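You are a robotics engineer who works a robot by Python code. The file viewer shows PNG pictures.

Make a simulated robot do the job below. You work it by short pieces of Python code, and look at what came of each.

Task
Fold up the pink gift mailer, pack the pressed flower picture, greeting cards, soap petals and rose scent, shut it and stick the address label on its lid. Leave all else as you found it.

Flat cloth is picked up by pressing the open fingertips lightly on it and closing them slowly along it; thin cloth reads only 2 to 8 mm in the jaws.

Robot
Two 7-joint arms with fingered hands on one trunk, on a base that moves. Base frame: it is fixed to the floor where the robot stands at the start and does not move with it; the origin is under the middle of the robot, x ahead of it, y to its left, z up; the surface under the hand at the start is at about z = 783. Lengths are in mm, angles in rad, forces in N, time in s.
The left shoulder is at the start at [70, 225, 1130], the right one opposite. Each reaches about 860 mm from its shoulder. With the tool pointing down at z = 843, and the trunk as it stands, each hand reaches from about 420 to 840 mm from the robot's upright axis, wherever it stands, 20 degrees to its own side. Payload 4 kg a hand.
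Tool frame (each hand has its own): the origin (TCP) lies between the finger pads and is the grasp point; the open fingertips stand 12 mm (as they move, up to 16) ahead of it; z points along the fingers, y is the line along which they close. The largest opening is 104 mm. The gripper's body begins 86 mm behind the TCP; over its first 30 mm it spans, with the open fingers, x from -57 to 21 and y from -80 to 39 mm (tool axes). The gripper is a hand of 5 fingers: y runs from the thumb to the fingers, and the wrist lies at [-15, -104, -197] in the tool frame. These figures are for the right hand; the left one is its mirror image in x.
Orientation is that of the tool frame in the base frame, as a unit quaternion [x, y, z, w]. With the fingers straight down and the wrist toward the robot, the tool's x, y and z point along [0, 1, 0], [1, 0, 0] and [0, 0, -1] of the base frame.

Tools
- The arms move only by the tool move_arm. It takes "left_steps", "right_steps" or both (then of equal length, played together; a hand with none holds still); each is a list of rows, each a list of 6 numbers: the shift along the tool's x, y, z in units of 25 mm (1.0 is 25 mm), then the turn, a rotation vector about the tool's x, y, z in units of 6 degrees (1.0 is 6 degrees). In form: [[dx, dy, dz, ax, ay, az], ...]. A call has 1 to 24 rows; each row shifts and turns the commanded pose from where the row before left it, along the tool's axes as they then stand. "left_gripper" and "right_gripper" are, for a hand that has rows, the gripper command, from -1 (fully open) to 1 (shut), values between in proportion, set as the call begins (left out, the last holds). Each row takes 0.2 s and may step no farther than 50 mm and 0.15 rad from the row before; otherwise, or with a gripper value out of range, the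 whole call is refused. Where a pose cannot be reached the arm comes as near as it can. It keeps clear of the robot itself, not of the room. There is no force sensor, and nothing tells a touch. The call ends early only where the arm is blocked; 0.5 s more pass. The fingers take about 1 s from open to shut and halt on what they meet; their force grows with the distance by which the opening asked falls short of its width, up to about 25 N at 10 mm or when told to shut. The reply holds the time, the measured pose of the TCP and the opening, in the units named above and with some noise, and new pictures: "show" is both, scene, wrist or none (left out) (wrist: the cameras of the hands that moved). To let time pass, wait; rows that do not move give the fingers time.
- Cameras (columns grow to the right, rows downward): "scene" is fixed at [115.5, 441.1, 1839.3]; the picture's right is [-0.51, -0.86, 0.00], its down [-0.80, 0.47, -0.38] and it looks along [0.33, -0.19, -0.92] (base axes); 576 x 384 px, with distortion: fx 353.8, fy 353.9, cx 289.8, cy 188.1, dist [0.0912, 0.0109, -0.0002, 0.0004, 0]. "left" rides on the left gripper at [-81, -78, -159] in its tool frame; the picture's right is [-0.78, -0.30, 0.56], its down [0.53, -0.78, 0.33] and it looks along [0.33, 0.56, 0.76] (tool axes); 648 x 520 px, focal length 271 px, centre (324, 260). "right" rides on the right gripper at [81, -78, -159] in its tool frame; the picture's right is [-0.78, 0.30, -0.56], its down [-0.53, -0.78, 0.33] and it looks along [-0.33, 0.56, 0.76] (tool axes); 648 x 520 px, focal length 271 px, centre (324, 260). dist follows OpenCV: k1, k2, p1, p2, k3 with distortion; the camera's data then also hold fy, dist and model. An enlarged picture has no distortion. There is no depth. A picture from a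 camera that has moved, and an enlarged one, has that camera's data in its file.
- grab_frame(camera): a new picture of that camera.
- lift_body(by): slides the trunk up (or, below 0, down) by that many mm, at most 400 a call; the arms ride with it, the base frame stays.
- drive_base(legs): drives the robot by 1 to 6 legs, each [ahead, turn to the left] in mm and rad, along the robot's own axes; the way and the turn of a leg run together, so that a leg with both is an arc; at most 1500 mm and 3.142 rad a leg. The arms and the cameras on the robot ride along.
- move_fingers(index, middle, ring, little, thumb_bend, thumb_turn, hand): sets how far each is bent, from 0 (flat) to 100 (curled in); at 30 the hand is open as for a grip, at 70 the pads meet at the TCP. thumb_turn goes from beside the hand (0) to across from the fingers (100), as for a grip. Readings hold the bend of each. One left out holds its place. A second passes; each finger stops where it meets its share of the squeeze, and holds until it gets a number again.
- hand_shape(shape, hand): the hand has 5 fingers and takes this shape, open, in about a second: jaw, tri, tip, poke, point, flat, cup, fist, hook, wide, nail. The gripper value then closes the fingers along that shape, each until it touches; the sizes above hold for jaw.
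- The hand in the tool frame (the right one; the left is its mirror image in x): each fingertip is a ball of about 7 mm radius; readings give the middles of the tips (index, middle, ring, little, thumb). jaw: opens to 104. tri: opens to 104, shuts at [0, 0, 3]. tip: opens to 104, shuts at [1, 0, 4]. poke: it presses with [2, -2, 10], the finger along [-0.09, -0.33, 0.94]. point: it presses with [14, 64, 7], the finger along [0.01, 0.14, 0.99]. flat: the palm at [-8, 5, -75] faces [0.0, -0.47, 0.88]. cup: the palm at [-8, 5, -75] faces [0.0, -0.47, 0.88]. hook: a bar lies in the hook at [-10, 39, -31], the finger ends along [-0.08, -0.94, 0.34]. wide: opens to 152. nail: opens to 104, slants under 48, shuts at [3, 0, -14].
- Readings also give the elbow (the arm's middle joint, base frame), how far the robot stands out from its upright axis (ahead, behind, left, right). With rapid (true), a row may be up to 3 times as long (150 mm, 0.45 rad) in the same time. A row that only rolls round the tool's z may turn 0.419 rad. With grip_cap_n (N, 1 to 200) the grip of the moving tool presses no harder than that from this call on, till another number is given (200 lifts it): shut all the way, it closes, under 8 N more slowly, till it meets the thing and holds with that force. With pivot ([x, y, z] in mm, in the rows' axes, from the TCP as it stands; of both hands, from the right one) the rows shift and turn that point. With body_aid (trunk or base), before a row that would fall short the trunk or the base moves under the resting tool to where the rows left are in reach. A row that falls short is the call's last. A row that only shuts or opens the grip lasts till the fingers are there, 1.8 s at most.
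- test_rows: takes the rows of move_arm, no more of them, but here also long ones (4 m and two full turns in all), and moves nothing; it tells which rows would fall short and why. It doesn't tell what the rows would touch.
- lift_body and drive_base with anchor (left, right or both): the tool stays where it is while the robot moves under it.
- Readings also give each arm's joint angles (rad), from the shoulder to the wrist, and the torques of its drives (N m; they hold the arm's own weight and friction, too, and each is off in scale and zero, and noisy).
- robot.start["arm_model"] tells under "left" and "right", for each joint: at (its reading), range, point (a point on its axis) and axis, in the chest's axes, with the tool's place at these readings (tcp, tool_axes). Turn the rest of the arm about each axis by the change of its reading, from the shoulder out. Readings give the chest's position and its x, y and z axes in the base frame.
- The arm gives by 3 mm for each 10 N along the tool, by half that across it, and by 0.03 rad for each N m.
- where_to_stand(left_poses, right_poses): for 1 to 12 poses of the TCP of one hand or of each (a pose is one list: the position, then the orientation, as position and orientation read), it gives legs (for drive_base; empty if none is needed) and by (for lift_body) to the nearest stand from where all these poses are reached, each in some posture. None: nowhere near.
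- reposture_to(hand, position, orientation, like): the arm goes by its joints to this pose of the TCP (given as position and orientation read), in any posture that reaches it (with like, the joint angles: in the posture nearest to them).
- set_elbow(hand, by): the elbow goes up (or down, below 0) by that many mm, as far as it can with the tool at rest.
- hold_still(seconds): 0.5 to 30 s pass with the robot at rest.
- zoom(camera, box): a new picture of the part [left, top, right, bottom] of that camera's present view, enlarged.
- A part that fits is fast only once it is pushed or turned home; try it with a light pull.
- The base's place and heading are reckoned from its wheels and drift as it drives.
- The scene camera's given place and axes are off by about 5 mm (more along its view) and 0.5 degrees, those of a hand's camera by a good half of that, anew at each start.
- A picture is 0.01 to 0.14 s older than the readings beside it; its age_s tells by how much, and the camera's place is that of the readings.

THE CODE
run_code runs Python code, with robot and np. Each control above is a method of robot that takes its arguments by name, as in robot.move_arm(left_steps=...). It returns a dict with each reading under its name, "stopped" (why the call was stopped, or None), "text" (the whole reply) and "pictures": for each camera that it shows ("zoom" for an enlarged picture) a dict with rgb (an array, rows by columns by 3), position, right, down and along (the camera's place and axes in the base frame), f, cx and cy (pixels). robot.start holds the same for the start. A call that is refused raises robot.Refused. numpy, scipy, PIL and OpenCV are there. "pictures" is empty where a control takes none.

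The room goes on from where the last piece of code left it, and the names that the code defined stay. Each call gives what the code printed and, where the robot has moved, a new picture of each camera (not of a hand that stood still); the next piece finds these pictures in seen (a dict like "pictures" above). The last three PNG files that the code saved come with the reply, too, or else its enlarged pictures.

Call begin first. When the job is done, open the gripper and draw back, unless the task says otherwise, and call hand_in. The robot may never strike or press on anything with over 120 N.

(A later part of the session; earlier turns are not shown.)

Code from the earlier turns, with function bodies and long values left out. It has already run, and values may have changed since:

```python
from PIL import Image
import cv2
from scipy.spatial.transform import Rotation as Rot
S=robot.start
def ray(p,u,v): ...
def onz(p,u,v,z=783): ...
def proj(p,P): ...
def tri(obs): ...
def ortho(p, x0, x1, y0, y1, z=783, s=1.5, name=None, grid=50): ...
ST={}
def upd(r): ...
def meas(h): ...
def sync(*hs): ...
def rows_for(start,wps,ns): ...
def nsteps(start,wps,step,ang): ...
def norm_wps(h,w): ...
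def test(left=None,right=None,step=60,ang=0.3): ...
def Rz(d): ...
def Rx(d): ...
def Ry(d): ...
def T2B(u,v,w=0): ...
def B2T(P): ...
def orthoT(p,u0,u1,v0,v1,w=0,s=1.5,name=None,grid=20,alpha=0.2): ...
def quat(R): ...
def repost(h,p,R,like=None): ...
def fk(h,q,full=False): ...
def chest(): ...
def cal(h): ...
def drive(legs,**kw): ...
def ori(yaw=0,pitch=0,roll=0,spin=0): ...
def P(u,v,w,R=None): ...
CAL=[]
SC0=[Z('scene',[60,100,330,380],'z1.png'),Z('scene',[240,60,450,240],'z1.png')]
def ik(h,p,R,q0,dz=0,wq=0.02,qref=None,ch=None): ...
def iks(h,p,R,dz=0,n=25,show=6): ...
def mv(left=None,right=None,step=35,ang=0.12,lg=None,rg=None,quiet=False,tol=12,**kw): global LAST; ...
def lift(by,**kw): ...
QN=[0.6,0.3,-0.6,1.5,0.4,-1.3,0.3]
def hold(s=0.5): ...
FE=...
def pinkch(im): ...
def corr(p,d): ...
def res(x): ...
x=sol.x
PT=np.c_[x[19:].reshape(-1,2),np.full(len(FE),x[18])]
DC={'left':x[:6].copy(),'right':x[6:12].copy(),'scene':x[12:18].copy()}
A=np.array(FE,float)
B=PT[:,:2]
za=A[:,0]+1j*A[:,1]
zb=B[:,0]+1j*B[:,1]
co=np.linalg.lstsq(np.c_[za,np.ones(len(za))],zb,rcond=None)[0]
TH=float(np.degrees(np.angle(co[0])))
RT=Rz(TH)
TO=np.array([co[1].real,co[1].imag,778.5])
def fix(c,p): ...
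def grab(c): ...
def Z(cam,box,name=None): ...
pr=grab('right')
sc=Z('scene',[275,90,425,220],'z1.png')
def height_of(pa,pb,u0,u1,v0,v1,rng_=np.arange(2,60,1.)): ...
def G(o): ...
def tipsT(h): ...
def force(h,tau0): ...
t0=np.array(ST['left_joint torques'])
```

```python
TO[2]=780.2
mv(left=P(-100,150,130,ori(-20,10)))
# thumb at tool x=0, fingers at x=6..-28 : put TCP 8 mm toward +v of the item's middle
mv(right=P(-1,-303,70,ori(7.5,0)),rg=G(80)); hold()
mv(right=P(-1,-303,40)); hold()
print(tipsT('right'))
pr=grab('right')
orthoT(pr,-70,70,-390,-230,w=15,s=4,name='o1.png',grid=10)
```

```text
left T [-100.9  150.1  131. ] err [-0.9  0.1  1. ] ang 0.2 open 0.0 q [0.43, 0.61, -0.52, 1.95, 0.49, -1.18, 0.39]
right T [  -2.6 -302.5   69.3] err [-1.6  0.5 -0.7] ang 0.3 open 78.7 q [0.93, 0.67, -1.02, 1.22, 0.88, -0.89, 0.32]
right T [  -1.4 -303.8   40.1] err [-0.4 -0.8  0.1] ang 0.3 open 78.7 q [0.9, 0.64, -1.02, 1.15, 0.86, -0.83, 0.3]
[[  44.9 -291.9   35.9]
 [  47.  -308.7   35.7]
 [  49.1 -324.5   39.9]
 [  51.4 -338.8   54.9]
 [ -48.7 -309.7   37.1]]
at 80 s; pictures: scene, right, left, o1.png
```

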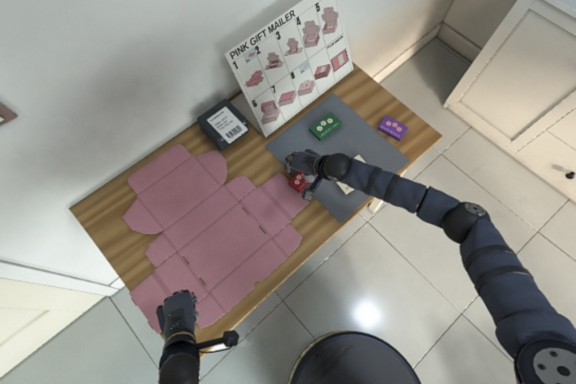

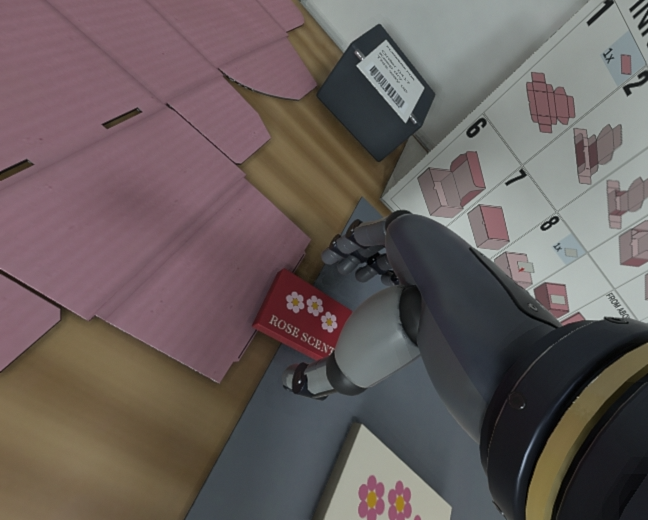

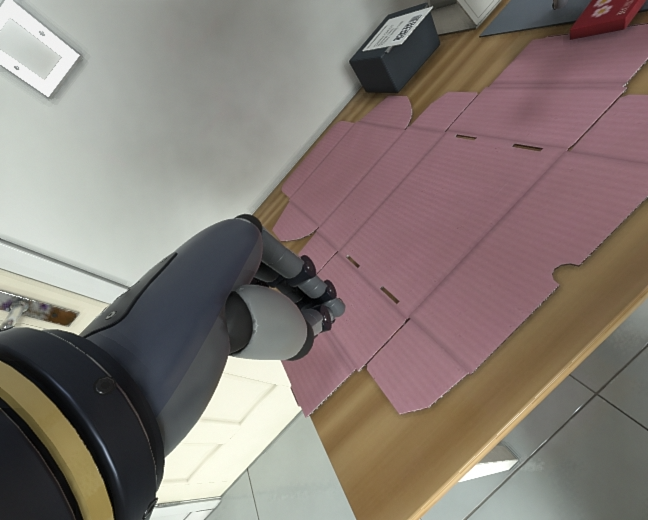

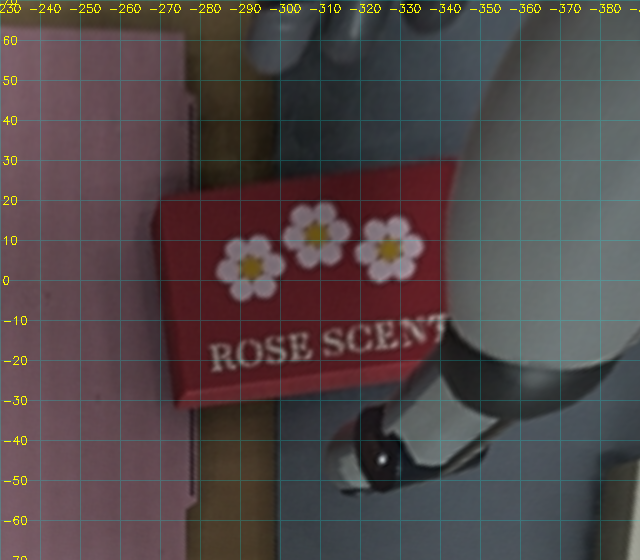

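```python
mv(right=P(0,-304,14.5),step=12)
mv(right=(None,None),rg=1,grip_cap_n=12); hold(0.6); print(ST['right_opening'],ST['right_bend'])
mv(right=P(0,-304,70),step=15); print(tipsT('right'))
```

```text
right T [  -0.9 -304.2   14.2] err [-0.9 -0.2 -0.3] ang 0.3 open 79.1 q [0.87, 0.61, -1.02, 1.08, 0.86, -0.77, 0.27]
right T [  -0.8 -304.3   14.1] err [-0.8 -0.3 -0.4] ang 0.3 open 51.4 q [0.87, 0.61, -1.02, 1.08, 0.86, -0.77, 0.27]
48.3 [51.0, 53.0, 52.0, 63.0, 51.0, 100.0]
right T [  -1.7 -305.1   71.2] err [-1.7 -1.1  1.2] ang 0.3 open 43.5 q [0.93, 0.67, -1.02, 1.21, 0.88, -0.88, 0.32]
[[  25.8 -295.8   67.2]
 [  27.7 -311.8   67.8]
 [  30.9 -329.2   71.6]
 [  30.1 -344.4   83.2]
 [ -31.6 -307.5   69. ]]
at 84 s; pictures: scene, right
```

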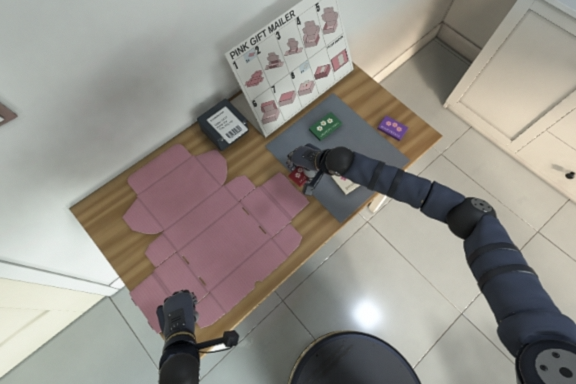

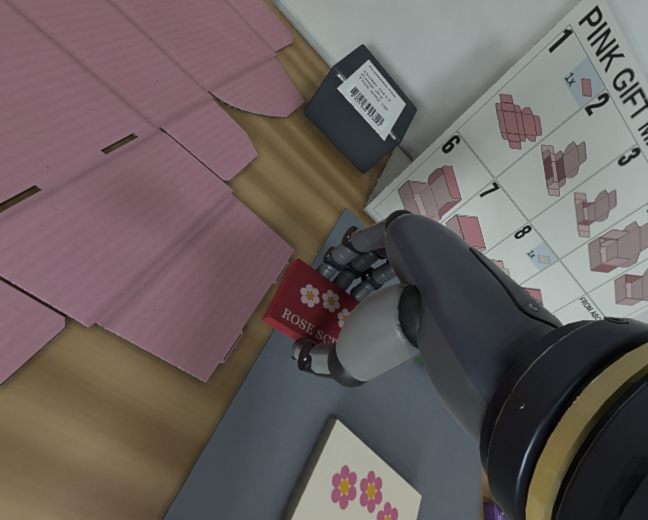

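```python
mv(right=[P(-5,-560,70,ori(0,0)),P(-5,-560,35)],step=30); print(ST['right_opening'])
Z('right',[230,200,430,400],'z1.png')
mv(right=P(-5,-560,17),step=8)
mv(right=(None,None),rg=G(72)); hold(0.6)
mv(right=P(-5,-560,90),step=20)
```

```text
STOPPED None [('right', array([  -6.4, -558.6,   49.9]), array([  -5., -560.,   35.]), [1.17, 0.55, -0.83, 0.06, 1.53, -0.77, -0.85])]
Traceback (most recent call last):
  File "code24", line 2, in <module>
    mv(right=[P(-5,-560,70,ori(0,0)),P(-5,-560,35)],step=30); print(ST['right_opening'])
    ~~^^^^^^^^^^^^^^^^^^^^^^^^^^^^^^^^^^^^^^^^^^^^^^^^^^^^^^
  File "code14", line 20, in mv
    print('STOPPED',r['stopped'],[ (h,B2T(meas(h)[0]),B2T(CMD[h][0]),np.round(ST[h+'_joint angles'],2).tolist()) for h in W]); sync(*W.keys()); raise RuntimeError('stopped')
                                                                                                                                                ^^^^^^^^^^^^^^^^^^^^^^^^^^^^^
RuntimeError: stopped
at 86 s; pictures: scene, right
```

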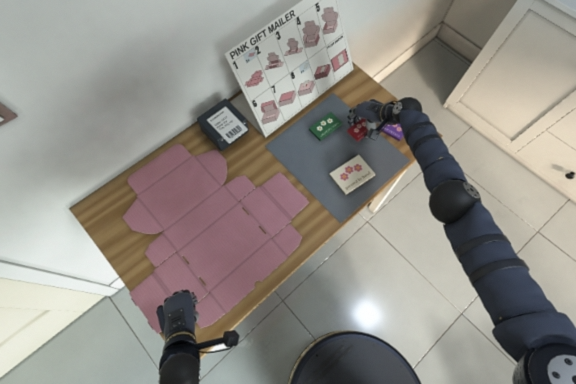

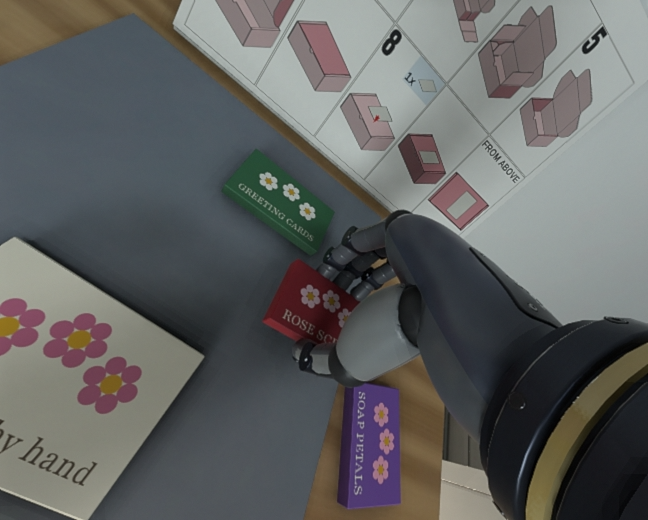

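```python
mv(right=[P(-12,-560,55,ori(-22,0)),P(-12,-560,32)],step=15); print(ST['right_opening'])
mv(right=P(-12,-560,17),step=6)
mv(right=(None,None),rg=G(72)); hold(0.6)
mv(right=P(-12,-560,90),step=20)
```

```text
right T [ -10.8 -559.    34.3] err [1.2 1.  2.3] ang 0.0 open 42.7 q [1.0, 0.74, -1.03, 0.62, 1.08, -0.68, 0.24]
42.7
right T [ -11.9 -559.1   19.4] err [0.1 0.9 2.4] ang 0.1 open 42.7 q [0.99, 0.7, -1.02, 0.54, 1.1, -0.64, 0.18]
right T [ -11.6 -559.    19.8] err [0.4 1.  2.8] ang 0.1 open 73.3 q [0.99, 0.7, -1.02, 0.54, 1.1, -0.64, 0.18]
right T [ -12.2 -557.    93. ] err [-0.2  3.   3. ] ang 0.2 open 73.9 q [1.04, 0.84, -1.01, 0.81, 1.02, -0.82, 0.32]
at 92 s; pictures: scene, right
```

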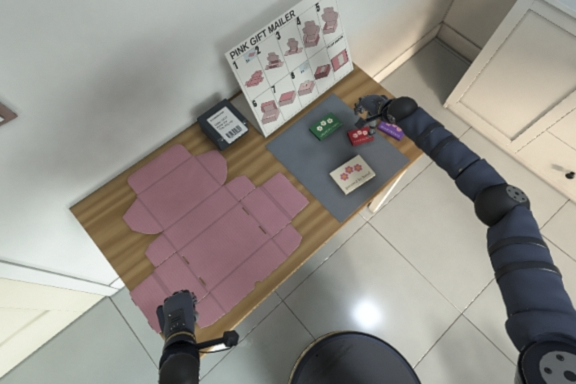

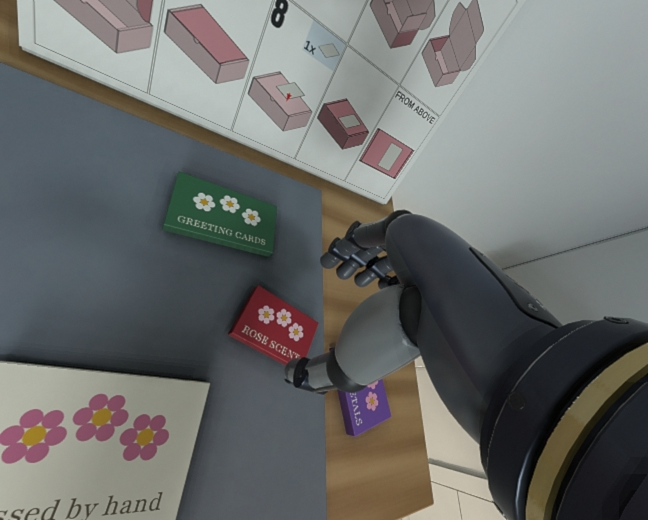

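```python
hold(); sync()
mv(right=P(-130,-60,170,ori(10,0)),left=P(-130,330,120,ori(-50,35)),rg=-1); hold(); sync()
def fingers(h,**k): return upd(robot.move_fingers(hand=h,**k))
def shape(h,s): return upd(robot.hand_shape(shape=s,hand=h))
FT={}; ims=[]
def crop_hand():
    p=grab('left'); pp,R=meas('right'); c=proj(p,pp+R@[0,0,-60])[0]
    q=Z('left',[c[0]-110,c[1]-90,c[0]+110,c[1]+90]); return q
HS={}
for b in(0,15,30,45,60,70,85,100):
    fingers('right',index=b,middle=b,ring=b,little=b,thumb_bend=min(b,30),thumb_turn=100 if b<50 else 0); 
    FT[b]=np.array(ST['right_fingertips']); print(b,ST['right_bend'],FT[b].tolist())
    if b in(0,30,60,100): HS[b]=(crop_hand(),meas('right'),FT[b])
fingers('right',index=10,middle=10,ring=10,little=10)
for tt in(100,50,0):
  for b in(0,30,50,70,100):
    fingers('right',thumb_bend=b,thumb_turn=tt); print('thumb',tt,b,ST['right_bend'][4:],ST['right_fingertips'][4])
shape('right','jaw')
Image.fromarray(np.vstack([np.hstack([HS[0][0]['rgb'],HS[30][0]['rgb']]),np.hstack([HS[60][0]['rgb'],HS[100][0]['rgb']])])).save('z1.png')
```

```text
left T [-130.5  328.4  118.5] err [-0.5 -1.6 -1.5] ang 0.3 open 0.0 q [0.02, 0.94, -0.07, 1.52, 2.16, -0.85, -1.39]
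right T [-127.7  -60.9  167. ] err [ 2.3 -0.9 -3. ] ang 0.3 open 96.0 q [1.04, 0.47, -1.2, 1.86, 0.6, -1.46, 1.0]
0 [20.0, 15.0, 12.0, 25.0, 0.0, 98.0] [[9.4, 73.6, -5.2], [-11.2, 85.5, -6.0], [-30.8, 84.6, -12.8], [-47.9, 59.1, -21.4], [1.7, -77.1, -7.9]]
Traceback (most recent call last):
  File "code26", line 14, in <module>
    if b in(0,30,60,100): HS[b]=(crop_hand(),meas('right'),FT[b])
                                 ~~~~~~~~~^^
  File "code26", line 9, in crop_hand
    q=Z('left',[c[0]-110,c[1]-90,c[0]+110,c[1]+90]); return q
  File "code19", line 11, in Z
    p=robot.zoom(camera=cam,box=[float(b) for b in box])['pictures']['zoom']
      ~~~~~~~~~~^^^^^^^^^^^^^^^^^^^^^^^^^^^^^^^^^^^^^^^^
Refused: -68.85093081362544 is not a number from 0 to 520
at 98 s; pictures: scene, right, left
```

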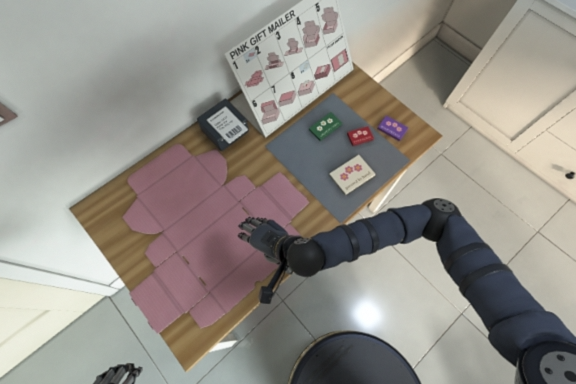

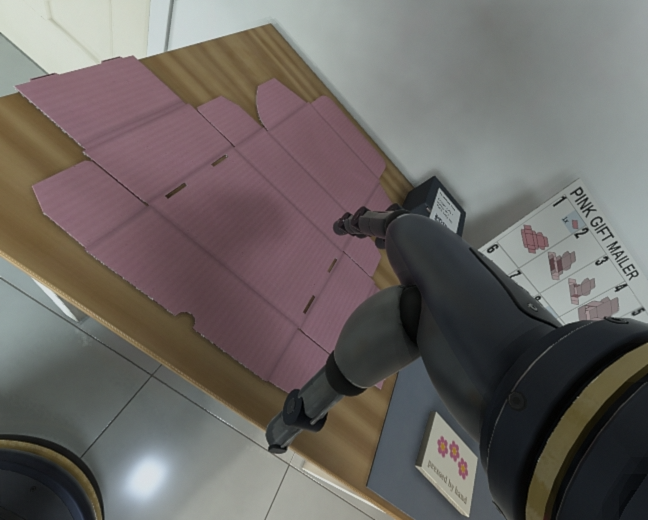

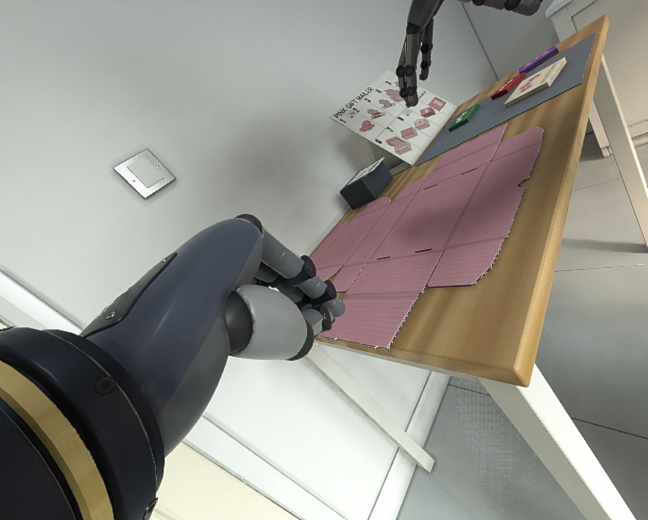

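```python
def look(cam,Pw,half=150,name=None,size=(700,560),src=None):
    """upright virtual view of camera cam, centred on world point Pw, half-width 'half' mm"""
    p=grab(cam) if src is None else src
    o=p['position']; a=np.array(Pw,float)-o; dist=np.linalg.norm(a); a/=dist
    up=np.array([0,0,1.]) if abs(a[2])<0.9 else RT@[1,0,0]
    if cam=='scene': up=RT@[1,0,0]
    rt=np.cross(a,up); rt/=np.linalg.norm(rt); dn=np.cross(a,rt)
    W,H=size; f=W/2*dist/half
    X,Y=np.meshgrid((np.arange(W)-W/2)/f,(np.arange(H)-H/2)/f)
    D=o+100*(X.reshape(-1,1)*rt+Y.reshape(-1,1)*dn+a)
    if src is None:
        uv=proj(p,D); h_,w_=p['rgb'].shape[:2]
        box=[max(0,uv[:,0].min()),max(0,uv[:,1].min()),min(w_,uv[:,0].max()),min(h_,uv[:,1].max())]
        if box[2]-box[0]>10 and box[3]-box[1]>10 and (box[2]-box[0]<0.8*w_ and box[3]-box[1]<0.8*h_): p=Z(cam,box)
    uv=proj(p,D).astype(np.float32); uv[(D-p['position'])@p['along']<1]=-10
    im=cv2.remap(np.ascontiguousarray(p['rgb']),uv[:,0].reshape(H,W),uv[:,1].reshape(H,W),cv2.INTER_CUBIC)
    if im.mean()<100: im=np.clip(255*(im/255.)**0.75,0,255).astype(np.uint8)
    v=dict(rgb=im,position=o,right=rt,down=dn,along=a,f=f,cx=W/2,cy=H/2)
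    if name: Image.fromarray(im).save(name)
    return v
mv(right=P(-130,-20,90,ori(0,0)),left=P(-70,300,190,ori(-60,45)),grip_cap_n=200); hold(); sync()
FT={};HS={}
for b in(0,15,30,45,60,70,85,100):
    fingers('right',index=b,middle=b,ring=b,little=b,thumb_bend=min(b,30),thumb_turn=100 if b<50 else 0); hold(.5)
    FT[b]=np.array(ST['right_fingertips']); print(b,ST['right_bend'],FT[b].tolist())
    pp,R=meas('right')
    if b in(0,30,60,100): HS[b]=(look('left',pp+R@[0,0,-70],150,size=(600,500)),meas('right'),FT[b])
fingers('right',index=10,middle=10,ring=10,little=10);hold(1)
TT={}
for tt in(100,50,0):
  for b in(0,30,50,70,100):
    fingers('right',thumb_bend=b,thumb_turn=tt); hold(.5); TT[tt,b]=ST['right_fingertips'][4]; print('thumb',tt,b,ST['right_bend'][4:],ST['right_fingertips'][4])
shape('right','jaw')
Image.fromarray(np.vstack([np.hstack([HS[0][0]['rgb'],HS[30][0]['rgb']]),np.hstack([HS[60][0]['rgb'],HS[100][0]['rgb']])])).save('z1.png')
```

```text
left T [-69.3 301.4 191.8] err [0.7 1.4 1.8] ang 0.4 open 0.0 q [0.41, 0.82, -0.18, 1.26, 2.2, -1.14, -1.42]
right T [-129.8  -19.    91.1] err [0.2 1.  1.1] ang 0.4 open 161.4 q [0.94, 0.31, -1.29, 1.7, 0.38, -1.47, 1.22]
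0 [0.0, 0.0, 0.0, 0.0, 4.0, 97.0] [[12.0, 96.8, -24.2], [-11.2, 106.4, -18.7], [-32.6, 98.4, -24.0], [-53.6, 78.0, -38.9], [2.4, -79.1, -8.0]]
15 [14.0, 15.0, 15.0, 14.0, 20.0, 97.0] [[8.7, 78.8, -8.7], [-10.9, 85.2, -2.2], [-30.5, 80.7, -9.0], [-48.2, 67.9, -27.1], [0.8, -70.9, -3.2]]
30 [30.0, 30.0, 30.0, 33.0, 33.0, 97.0] [[6.0, 57.9, 3.6], [-11.2, 58.4, 3.9], [-26.9, 59.4, -0.7], [-41.6, 54.3, -17.9], [-0.1, -58.8, 1.8]]
45 [44.0, 45.0, 45.0, 44.0, 33.0, 97.0] [[6.4, 40.2, 4.7], [-11.7, 40.1, 3.3], [-27.9, 40.0, 0.6], [-43.5, 41.7, -13.0], [-0.1, -58.8, 1.8]]
60 [60.0, 60.0, 60.0, 46.0, 30.0, 50.0] [[6.3, 19.6, 5.4], [-10.5, 20.9, 4.3], [-27.2, 20.5, 1.0], [-47.1, 38.5, -11.1], [68.9, -55.4, -19.3]]
70 [70.0, 70.0, 70.0, 55.0, 33.0, 1.0] [[5.7, 7.1, 3.3], [-10.9, 7.3, 3.8], [-26.6, 8.0, -0.5], [-48.5, 23.8, -10.0], [108.0, -28.2, -79.9]]
85 [81.0, 84.0, 84.0, 64.0, 34.0, 2.0] [[3.4, -14.3, -17.2], [-9.8, -13.4, -25.4], [-23.6, -16.1, -28.0], [-41.3, 12.3, -9.2], [107.7, -28.8, -80.5]]
100 [92.0, 99.0, 97.0, 72.0, 35.0, 3.0] [[4.0, -14.6, -44.1], [-10.3, -9.5, -55.6], [-24.3, -14.8, -59.7], [-40.6, -1.0, -12.0], [107.7, -28.8, -80.5]]
thumb 100 0 [0.0, 63.0] [52.5, -77.3, -19.5]
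thumb 100 30 [27.0, 99.0] [0.2, -60.2, 1.6]
thumb 100 50 [33.0, 100.0] [-0.4, -47.7, 3.1]
thumb 100 70 [79.0, 100.0] [-2.9, -23.2, 6.0]
thumb 100 100 [100.0, 62.0] [16.4, 30.4, -23.4]
thumb 50 0 [9.0, 47.0] [71.4, -71.5, -28.9]
thumb 50 30 [32.0, 53.0] [70.9, -55.3, -22.0]
thumb 50 50 [32.0, 57.0] [70.1, -45.9, -17.9]
thumb 50 70 [76.0, 35.0] [59.6, -6.8, -12.2]
thumb 50 100 [100.0, 21.0] [33.0, 38.2, -41.9]
thumb 0 0 [0.0, 5.0] [107.2, -46.5, -90.1]
thumb 0 30 [34.0, 3.0] [108.0, -27.6, -79.9]
thumb 0 50 [39.0, 9.0] [101.2, -3.7, -75.9]
thumb 0 70 [34.0, 6.0] [96.7, 10.2, -65.8]
thumb 0 100 [100.0, 22.0] [43.1, 40.5, -50.2]
at 143 s; pictures: scene, right, left, z1.png
```

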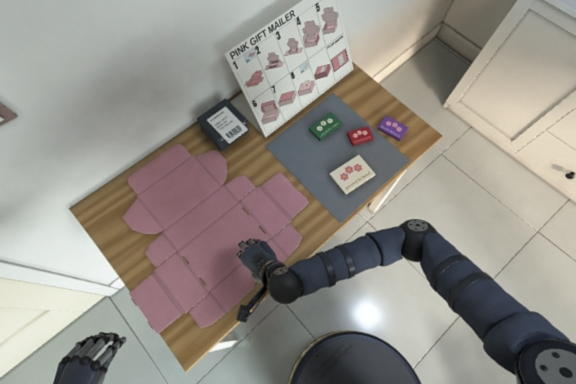

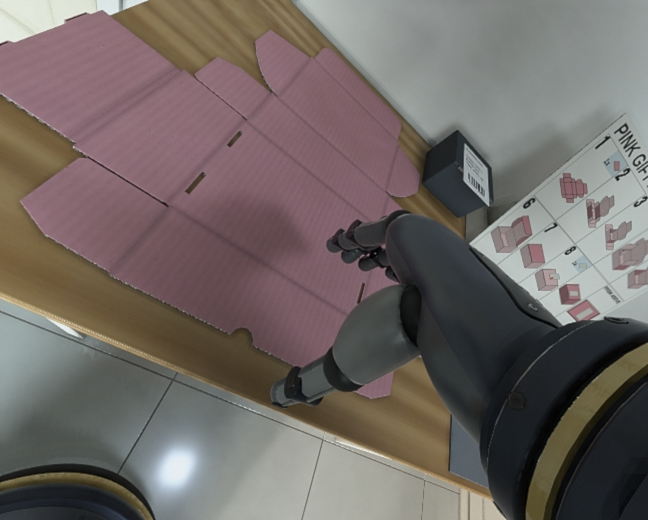

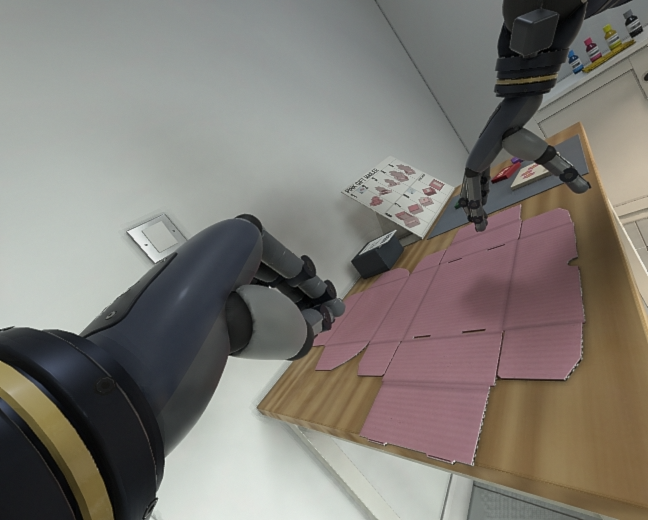

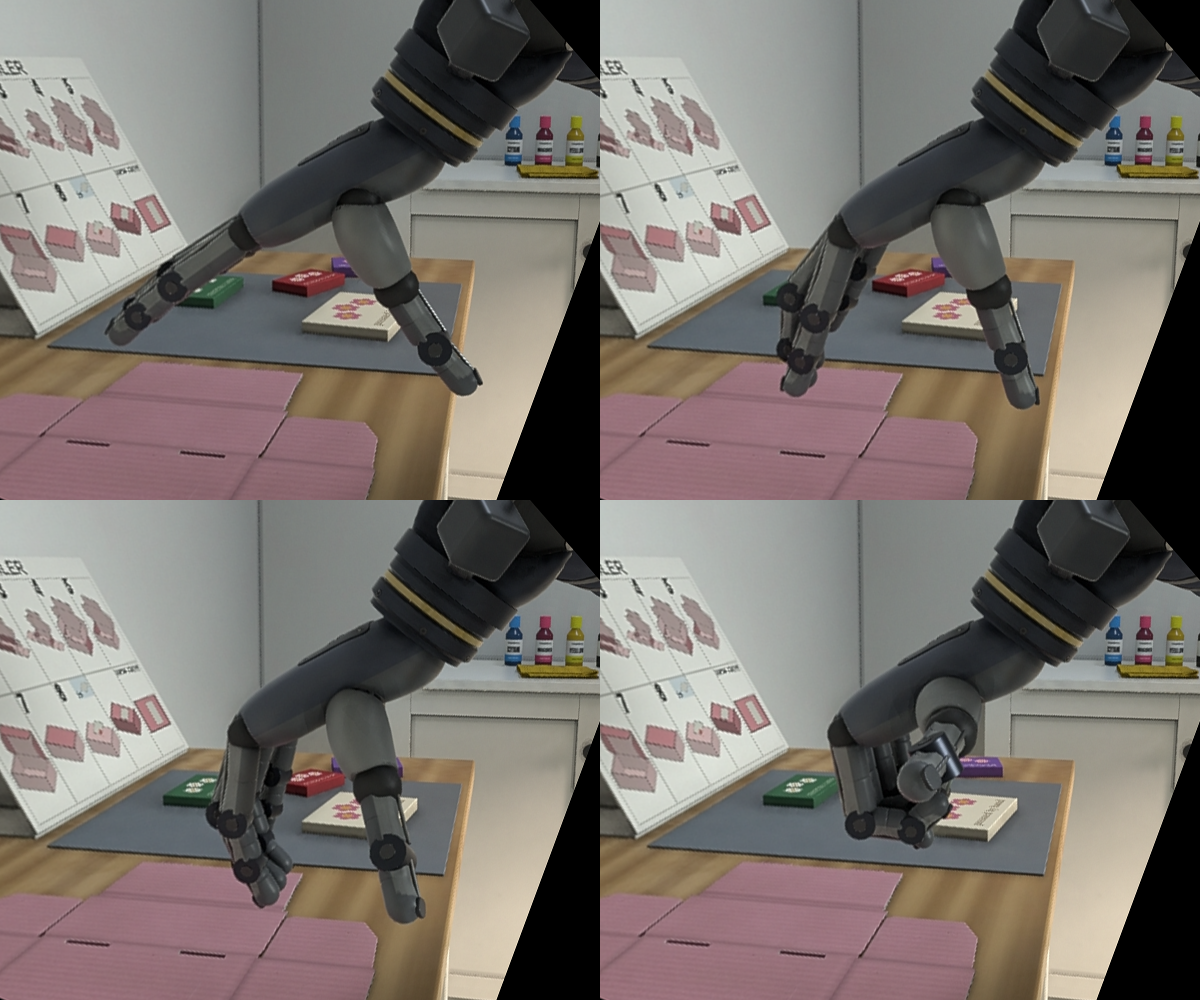

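```python
shape('right','nail'); ims=[]
for o in(70,48,35,15):
    mv(right=(None,None),rg=G(o),quiet=True); hold(1.0)
    print(o,ST['right_opening'],ST['right_bend'],ST['right_fingertips'])
    pp,R=meas('right'); ims.append(look('left',pp+R@[0,0,-30],80,size=(600,450))['rgb'])
Image.fromarray(np.vstack([np.hstack(ims[:2]),np.hstack(ims[2:])])).save('z1.png')
```

```text
70 70.3 [43.0, 93.0, 95.0, 96.0, 44.0, 100.0] [[0.2, 42.4, 1.8], [-9.1, -3.3, -47.2], [-25.5, -7.6, -54.6], [-36.3, -8.0, -62.4], [-0.1, -43.2, 1.7]]
48 48.3 [60.0, 93.0, 95.0, 96.0, 38.0, 100.0] [[1.2, 30.6, -13.9], [-9.1, -3.3, -47.2], [-25.5, -7.6, -54.6], [-36.3, -8.0, -62.4], [0.6, -32.0, -14.6]]
35 33.9 [68.0, 93.0, 95.0, 96.0, 48.0, 100.0] [[1.9, 24.6, -14.5], [-9.1, -3.3, -47.2], [-25.5, -7.6, -54.6], [-36.8, -8.2, -61.3], [1.2, -25.3, -13.8]]
15 15.5 [73.0, 93.0, 95.0, 96.0, 50.0, 100.0] [[2.9, 15.8, -13.9], [-9.1, -3.3, -47.2], [-25.5, -7.6, -54.6], [-35.9, -8.4, -60.5], [2.0, -15.3, -15.8]]
at 154 s; pictures: scene, right, z1.png
```

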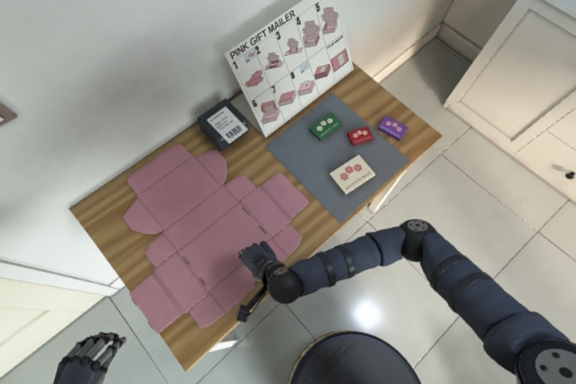

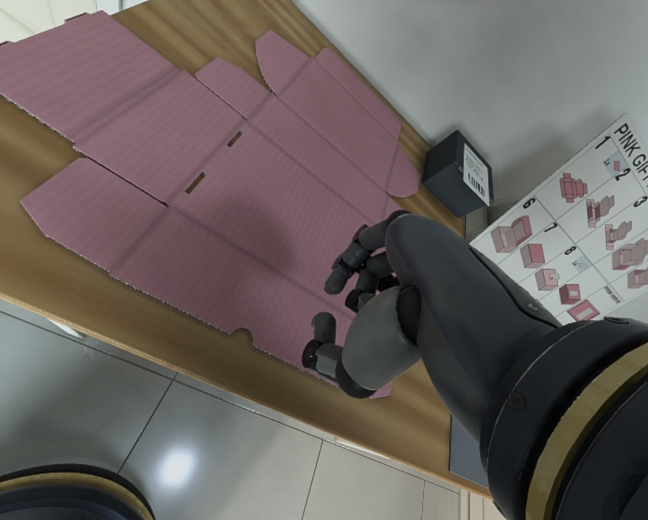

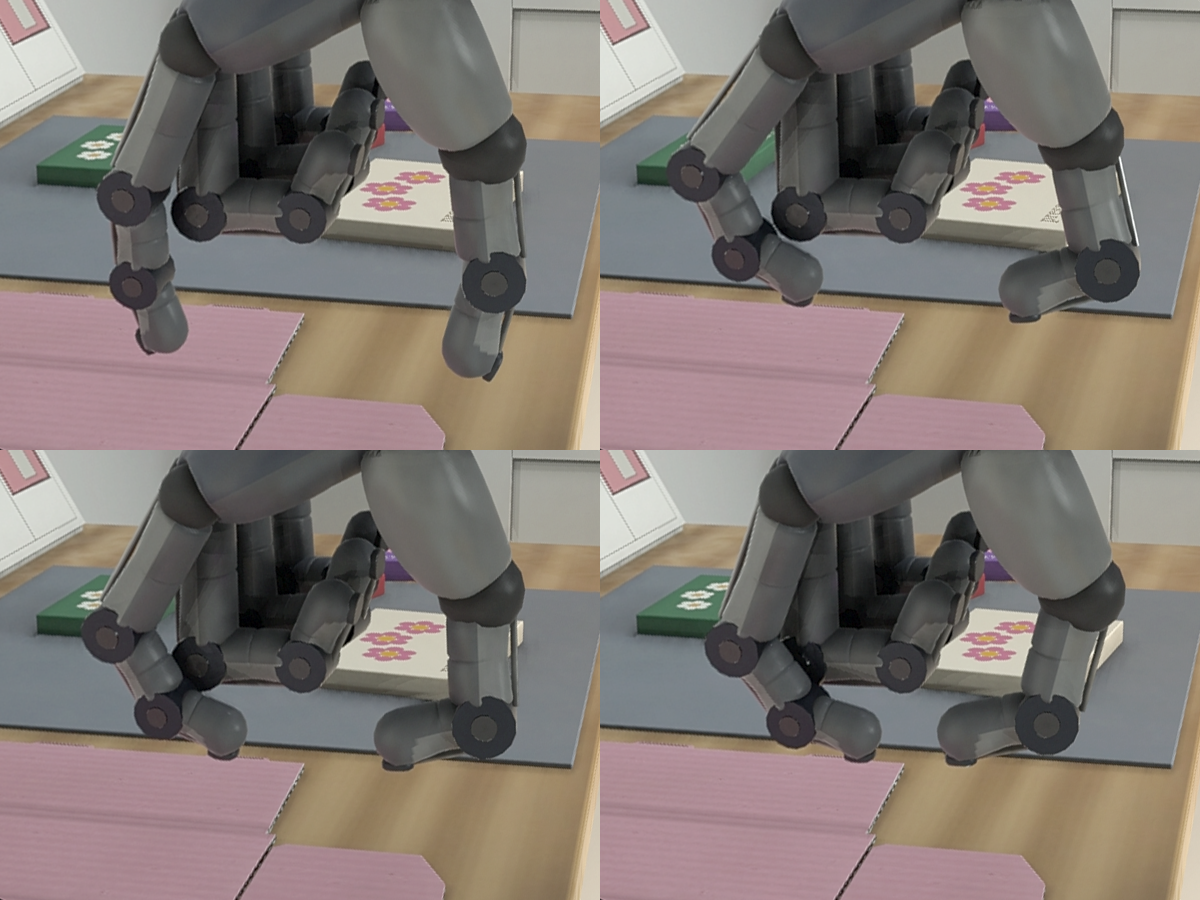

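```python
shape('right','flat'); hold(1); print(ST['right_fingertips'],ST['right_bend'])
print('robot T',B2T(list(ST['robot x, y, heading'][:2])+[780]))
def chk(h,poses,dz=0,q0=None,verbose=True):
    q=np.array(ST[h+'_joint angles'] if q0 is None else q0); worst=9
    for p,R in poses:
        q,e,m,el=ik(h,p,R,q,dz,qref=QN)
        if verbose: print(h,B2T(p),'err',round(e,1),'margin',round(m,2),np.round(q,2).tolist(),'elb',B2T(el))
        worst=min(worst,m if e<2 else -1)
    return worst
def at(pt_tool,u,v,w,R): return (T2B(u,v,w)-R@np.array(pt_tool,float),R)
for y in(-60,-75,-90): chk('left',[P(10,0,12,ori(y,0)),P(-85,0,12,ori(y,0))])
MF=[-11,106,-19]
for y in(0,25,45):
  for pt in (20,34):
    print(y,pt); chk('right',[at(MF,-235,-50,-15,ori(y,pt)),at(MF,-140,-50,50,ori(y,pt))])
```

```text
[[11.0, 94.1, -21.4], [-11.3, 104.9, -19.8], [-32.8, 97.6, -24.9], [-54.6, 74.8, -35.6], [41.0, 55.9, -46.8]] [1.0, 0.0, 0.0, 0.0, 32.0, 0.0]
robot T [-670.6   -0.9   -0.2]
left [10. -0. 12.] err 0.0 margin 0.38 [0.91, -0.02, -0.5, 0.61, 0.86, -1.0, -0.87] elb [-320.1  194.   260.7]
left [-85.   0.  12.] err 0.0 margin 0.6 [0.62, 0.2, -0.68, 1.27, 0.81, -1.09, -0.5] elb [-384.4  267.   194.4]
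left [10. -0. 12.] err 12.4 margin 0.02 [1.17, -0.14, -0.25, 0.05, 0.88, -1.0, -1.43] elb [-285.1  158.3  339. ]
left [-85.   0.  12.] err 1680.0 margin 0.02 [-0.34, 2.55, 1.27, 0.05, 2.7, -1.99, -2.98] elb [-483.4  387.9  715.7]
left [10. -0. 12.] err 46.3 margin 0.34 [0.99, -0.06, -0.43, 0.45, 0.94, -1.27, -1.44] elb [-306.6  182.1  284.1]
left [-85.   0.  12.] err 0.0 margin 0.48 [0.74, 0.08, -0.55, 0.97, 1.01, -1.34, -1.19] elb [-354.4  228.9  217.6]
0 20
right [-328.1  -39.   -69.1] err 0.0 margin 0.69 [-0.08, 0.36, -1.13, 1.82, -0.91, -1.12, 1.4] elb [-632.6 -326.5  135.3]
right [-233.1  -39.    -4.1] err 0.0 margin 0.63 [0.0, 0.24, -0.89, 1.89, -0.66, -1.09, 1.04] elb [-599.  -290.7  125.5]
0 34
right [-312.3  -39.   -90. ] err 0.0 margin 0.76 [0.11, 0.38, -1.43, 1.58, -1.16, -1.25, 1.83] elb [-578.7 -331.   137.5]
right [-217.3  -39.   -25. ] err 0.0 margin 0.73 [0.12, 0.33, -1.13, 1.7, -1.0, -1.06, 1.52] elb [-566.2 -319.3  135.3]
25 20
right [-324.   -79.4  -69.1] err 0.0 margin 0.59 [-0.41, 0.34, -0.53, 1.92, -0.2, -0.42, 0.32] elb [-723.2 -323.6  154.5]
right [-229.   -79.4   -4.1] err 0.0 margin 0.56 [-0.08, 0.4, -0.61, 1.96, -0.0, -0.68, 0.33] elb [-624.2 -345.4  141.4]
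25 34
right [-309.7  -72.7  -90. ] err 0.0 margin 0.83 [0.16, 0.66, -1.4, 1.68, -1.32, -0.75, 1.96] elb [-572.3 -415.9  181.3]
right [-214.7  -72.7  -25. ] err 0.0 margin 0.69 [-0.2, 0.29, -0.49, 1.77, -0.04, -0.23, 0.21] elb [-659.2 -309.   133.2]
45 20
right [-308.6 -108.1  -69.1] err 0.0 margin 0.66 [-0.01, 0.77, -0.9, 1.85, 0.24, -0.24, 0.25] elb [-610.8 -444.7  201.3]
right [-213.6 -108.1   -4.1] err 0.0 margin 0.67 [0.27, 0.76, -0.92, 1.84, 0.64, -0.41, 0.04] elb [-540.  -445.1  211.6]
45 34
right [-297.4  -96.8  -90. ] err 0.0 margin 0.9 [-0.07, 0.67, -0.86, 1.61, 0.18, 0.18, 0.21] elb [-624.6 -418.6  180.9]
right [-202.4  -96.8  -25. ] err 0.0 margin 0.86 [0.26, 0.73, -1.02, 1.65, 0.35, 0.03, 0.29] elb [-542.2 -437.6  204.3]
at 156 s; pictures: scene, right
```

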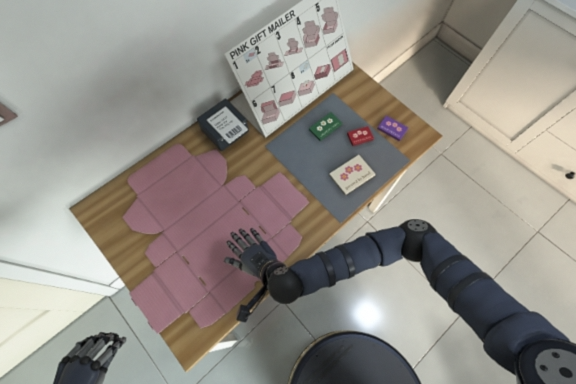

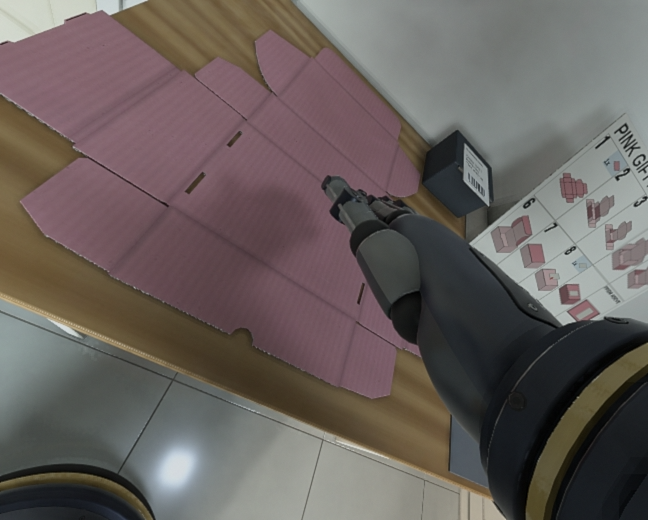

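```python
hold(); sync()
mv(right=at(MF,-300,-230,120,ori(20,25)),left=P(-40,80,120,ori(-40,0)),lg=G(80))
mv(left=P(0,10,30,ori(-40,0))); hold(); print(tipsT('left'))
mv(left=P(0,10,15),step=8)
mv(left=P(0,10,10.5),step=3); print(tipsT('left'),ST['left_bend'])
mv(left=P(-98,10,10.5),step=10); print(tipsT('left'))
mv(left=P(-98,10,50),step=15)
sc=look('scene',T2B(0,0,0),340,'z1.png',size=(900,800))
```

```text
left T [-39.   79.  118.7] err [ 1.  -1.  -1.3] ang 0.3 open 78.7 q [0.91, 0.51, -0.95, 1.47, 0.92, -1.09, 0.09]
right T [-384.  -250.6   53.7] err [ 2.5 -0.8 -4.3] ang 0.4 open 0.0 q [0.2, 1.45, -1.52, 2.34, -1.16, -0.82, 2.04]
left T [ 1.2  7.9 30.2] err [ 1.2 -2.1  0.2] ang 0.3 open 78.7 q [0.92, 0.22, -1.01, 1.0, 0.85, -0.87, -0.04]
[[ 33.3 -26.5  25.8]
 [ 44.1 -14.5  25.6]
 [ 54.7  -2.1  31.1]
 [ 62.6  10.9  43.5]
 [-35.9  38.1  26.7]]
left T [ 0.3  7.8 15.3] err [ 0.3 -2.2  0.3] ang 0.3 open 78.3 q [0.9, 0.2, -1.01, 0.96, 0.86, -0.83, -0.06]
left T [ 0.4  7.7 13.6] err [ 0.4 -2.3  3.1] ang 0.7 open 77.9 q [0.9, 0.2, -1.01, 0.95, 0.86, -0.82, -0.07]
[[ 32.7 -27.   10. ]
 [ 43.5 -15.    9.9]
 [ 54.1  -2.6  15.4]
 [ 61.9  10.5  27.9]
 [-36.5  37.6  10.3]] [39.0, 40.0, 39.0, 42.0, 40.0, 99.0]
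left T [-96.5   7.5  14.7] err [ 1.5 -2.5  4.2] ang 0.9 open 78.4 q [0.72, 0.38, -1.04, 1.46, 0.62, -0.94, 0.26]
[[ -64.   -27.    11.2]
 [ -53.2  -14.9   11.1]
 [ -42.8   -2.4   16.6]
 [ -35.    10.6   29.1]
 [-132.8   39.1   11.4]]
left T [-97.2   9.3  49.1] err [ 0.8 -0.7 -0.9] ang 0.4 open 78.2 q [0.76, 0.4, -1.02, 1.54, 0.66, -1.04, 0.28]
at 166 s; pictures: scene, right, left, z1.png
```

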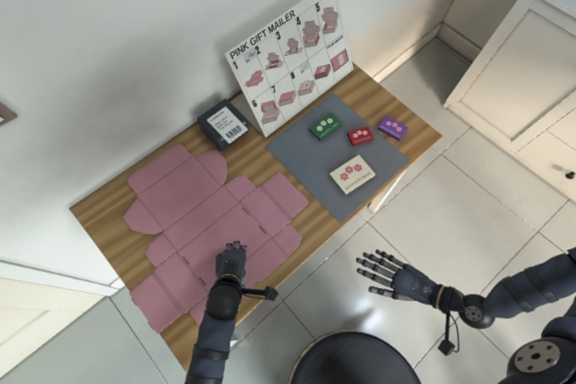

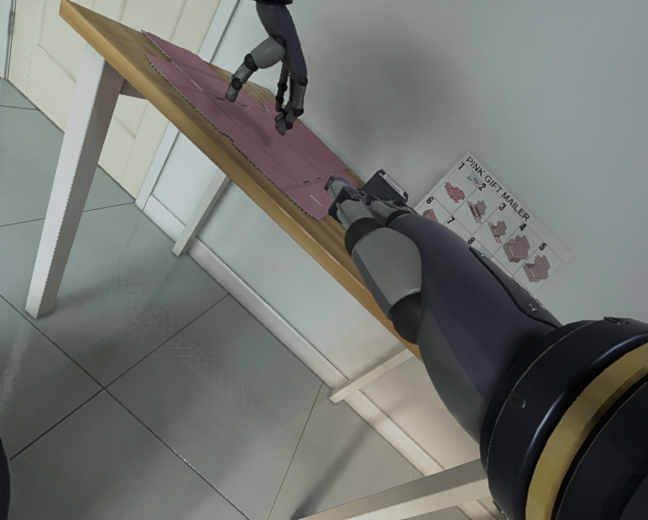

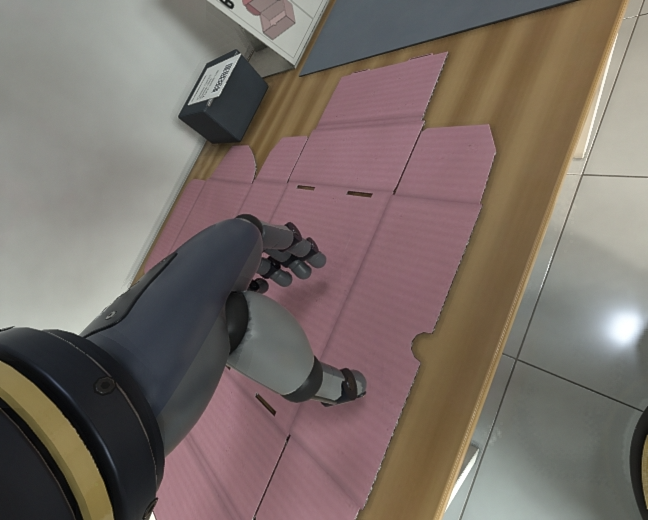

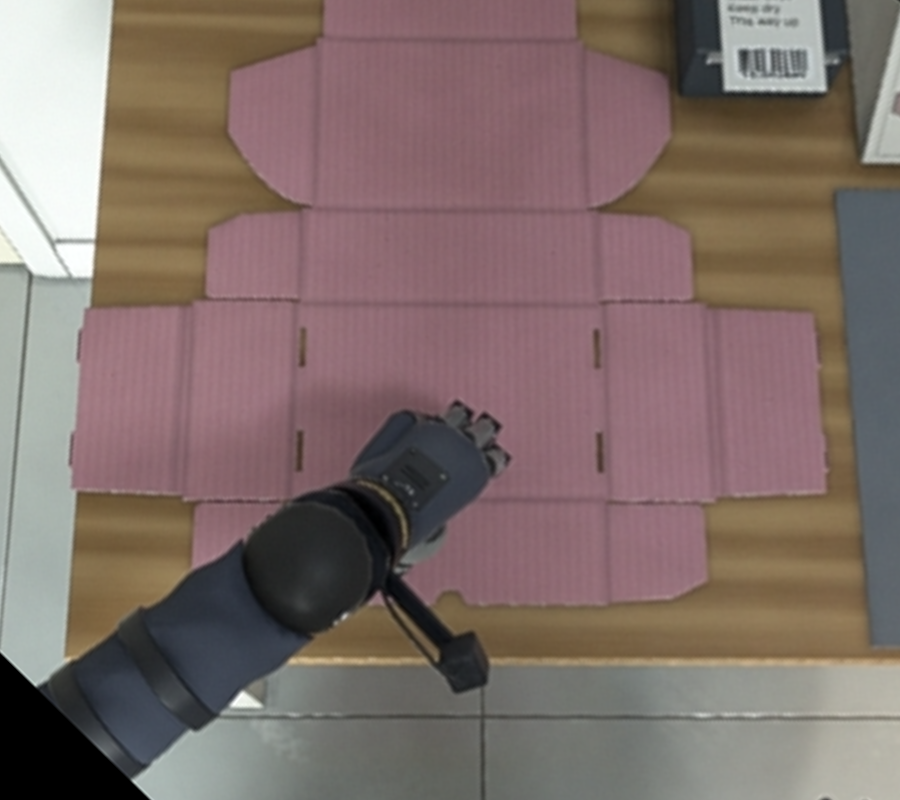

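```python
shape('left','wide'); hold(1); print(ST['left_fingertips'],ST['left_bend'])
mv(left=P(0,10,30,ori(-40,0))); hold(); sync('left'); tp=tipsT('left'); print(tp)
w0=B2T(meas('left')[0])[2]-(tp[:,2].min()-9)
print('contact TCP w',w0)
mv(left=P(0,10,w0+3),step=8); t0=np.array(ST['left_joint torques'])
for d in(1,-1,-3,-5):
    mv(left=P(0,10,w0+d),quiet=True); print(d,B2T(meas('left')[0]),tipsT('left')[:,2],force('left',t0))
mv(left=P(-30,10,w0-5),step=8); print(tipsT('left')[:,2],force('left',t0))
sc=look('scene',T2B(0,0,0),340,'z1.png',size=(700,600))
```

```text
[[-7.0, 83.1, -15.2], [11.1, 83.7, -13.6], [27.5, 84.3, -17.6], [46.5, 78.0, -38.8], [0.5, -83.4, -16.2]] [14.0, 16.0, 12.0, 0.0, 0.0, 100.0]
left T [ 0.3  8.5 29.5] err [ 0.3 -1.5 -0.5] ang 0.4 open 152.0 q [0.91, 0.21, -1.0, 1.0, 0.85, -0.87, -0.04]
[[ 59.3 -50.3  44.6]
 [ 71.4 -36.8  43.1]
 [ 82.3 -24.6  47.2]
 [ 89.5  -6.   68.5]
 [-63.9  62.   45.1]]
contact TCP w -4.917863012328439
left T [ 1.4  9.8 -1. ] err [ 1.4 -0.2  0.9] ang 0.2 open 152.0 q [0.88, 0.18, -1.0, 0.9, 0.86, -0.79, -0.11]
1 [ 1.   9.8 -4.4] [10.8  9.3 13.4 34.6 11.8] [-2.1  0.9  1.5]
-1 [ 0.9 10.2 -4. ] [11.6 10.6 14.3 35.5 11.7] [-2.7  0.6  0.3]
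-3 [ 1.5 10.7 -6.1] [ 9.8  9.  12.4 33.7  9.4] [-3.3  1.2 -1.4]
-5 [ 1.9 10.5 -3.8] [12.3 10.6 15.  36.2  9.9] [ 0.4 -1.  -7. ]
left T [-26.    8.2  -5.1] err [ 4.  -1.8  4.8] ang 0.7 open 152.0 q [0.83, 0.25, -1.04, 1.08, 0.79, -0.8, 0.02]
[11.2  9.7 13.9 35.2  8.4] [-5.4  1.6 -5. ]
at 175 s; pictures: scene, left, z1.png
```

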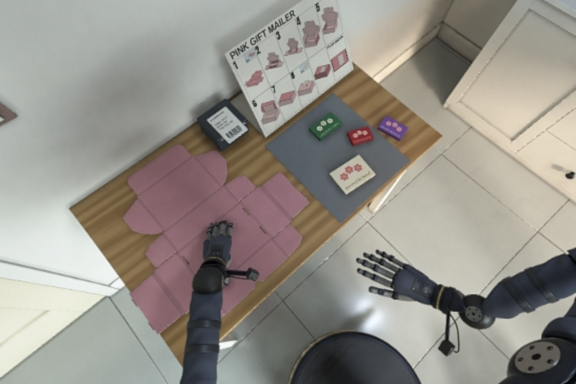

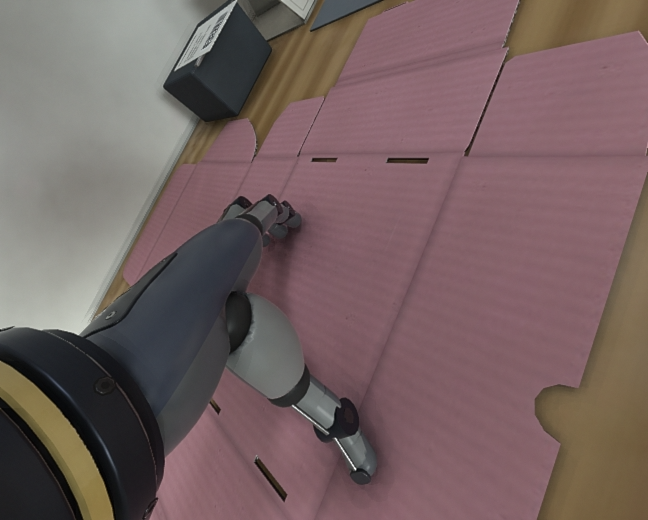

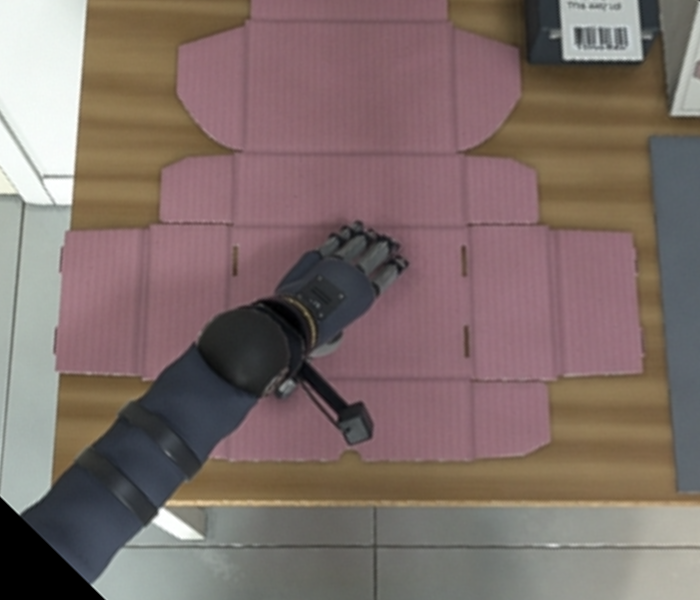

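```python
mv(left=P(-30,10,60),step=15); mv(left=P(-60,260,130,ori(-45,25))); shape('left','jaw'); sync()
R=ori(15,5,0)
mv(right=[at(MF,-150,-100,110,R),at(MF,40,0,30,R)]); hold(); sync(); print(tipsT('right'))
mv(right=at(MF,40,0,13,R),step=8); t0=np.array(ST['right_joint torques'])
for d in(10,7,4,1):
    mv(right=at(MF,40,0,d,R),quiet=True); print(d,B2T(meas('right')[0]),tipsT('right')[:,2],force('right',t0))
look('left',T2B(20,0,20),120,'z2.png')
mv(right=at(MF,10,0,1,R),step=6); print(tipsT('right'),force('right',t0))
sc=look('scene',T2B(0,0,0),340,'z1.png',size=(700,600))
```

```text
left T [-28.9  11.   61.8] err [1.1 1.  1.8] ang 0.2 open 151.5 q [0.88, 0.31, -1.0, 1.25, 0.79, -0.98, 0.1]
left T [-60.3 262.3 130.8] err [-0.3  2.3  0.8] ang 0.5 open 151.5 q [0.49, 0.98, -0.6, 1.54, 1.78, -0.61, -0.85]
right T [-64.  -16.9   3.8] err [-0.8 -0.7  2. ] ang 0.5 open 0.0 q [0.92, 0.27, -1.39, 1.32, 0.36, -0.92, 0.99]
[[ 22.8  18.7  32.7]
 [ 38.1  -0.5  32.1]
 [ 36.2 -23.2  36.7]
 [ 18.9 -50.3  45.5]
 [-23.7  36.7  54.2]]
right T [-64.2 -18.2 -16.6] err [-1.  -2.  -1.4] ang 0.2 open 0.0 q [0.9, 0.26, -1.41, 1.27, 0.33, -0.86, 1.01]
10 [-62.7 -18.6 -19.4] [ 9.8  9.8 14.2 22.8 32.1] [-3.3 -0.2  1.9]
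7 [-62.4 -18.3 -22.1] [ 9.9  8.  12.  20.5 29.6] [-4.  -0.2  1.8]
4 [-63.5 -17.8 -23.7] [ 7.8  7.6 11.1 19.4 28.4] [-7.4 -1.8  1.3]
1 [-62.7 -17.3 -25.3] [10.4  7.8 10.  18.1 27. ] [-8.2 -2.9  1.5]
right T [-91.2 -17.  -25.3] err [ 2.1 -0.7  1.9] ang 1.6 open 95.7 q [0.83, 0.3, -1.41, 1.37, 0.22, -0.89, 1.08]
[[ -5.1  18.5  11. ]
 [ 11.5  -1.1   7.8]
 [  8.2 -24.3  10.6]
 [ -9.2 -51.5  18.7]
 [-52.4  35.2  27.4]] [-11.1  -3.3  -1. ]
at 190 s; pictures: scene, right, left, z2.png, z1.png
```

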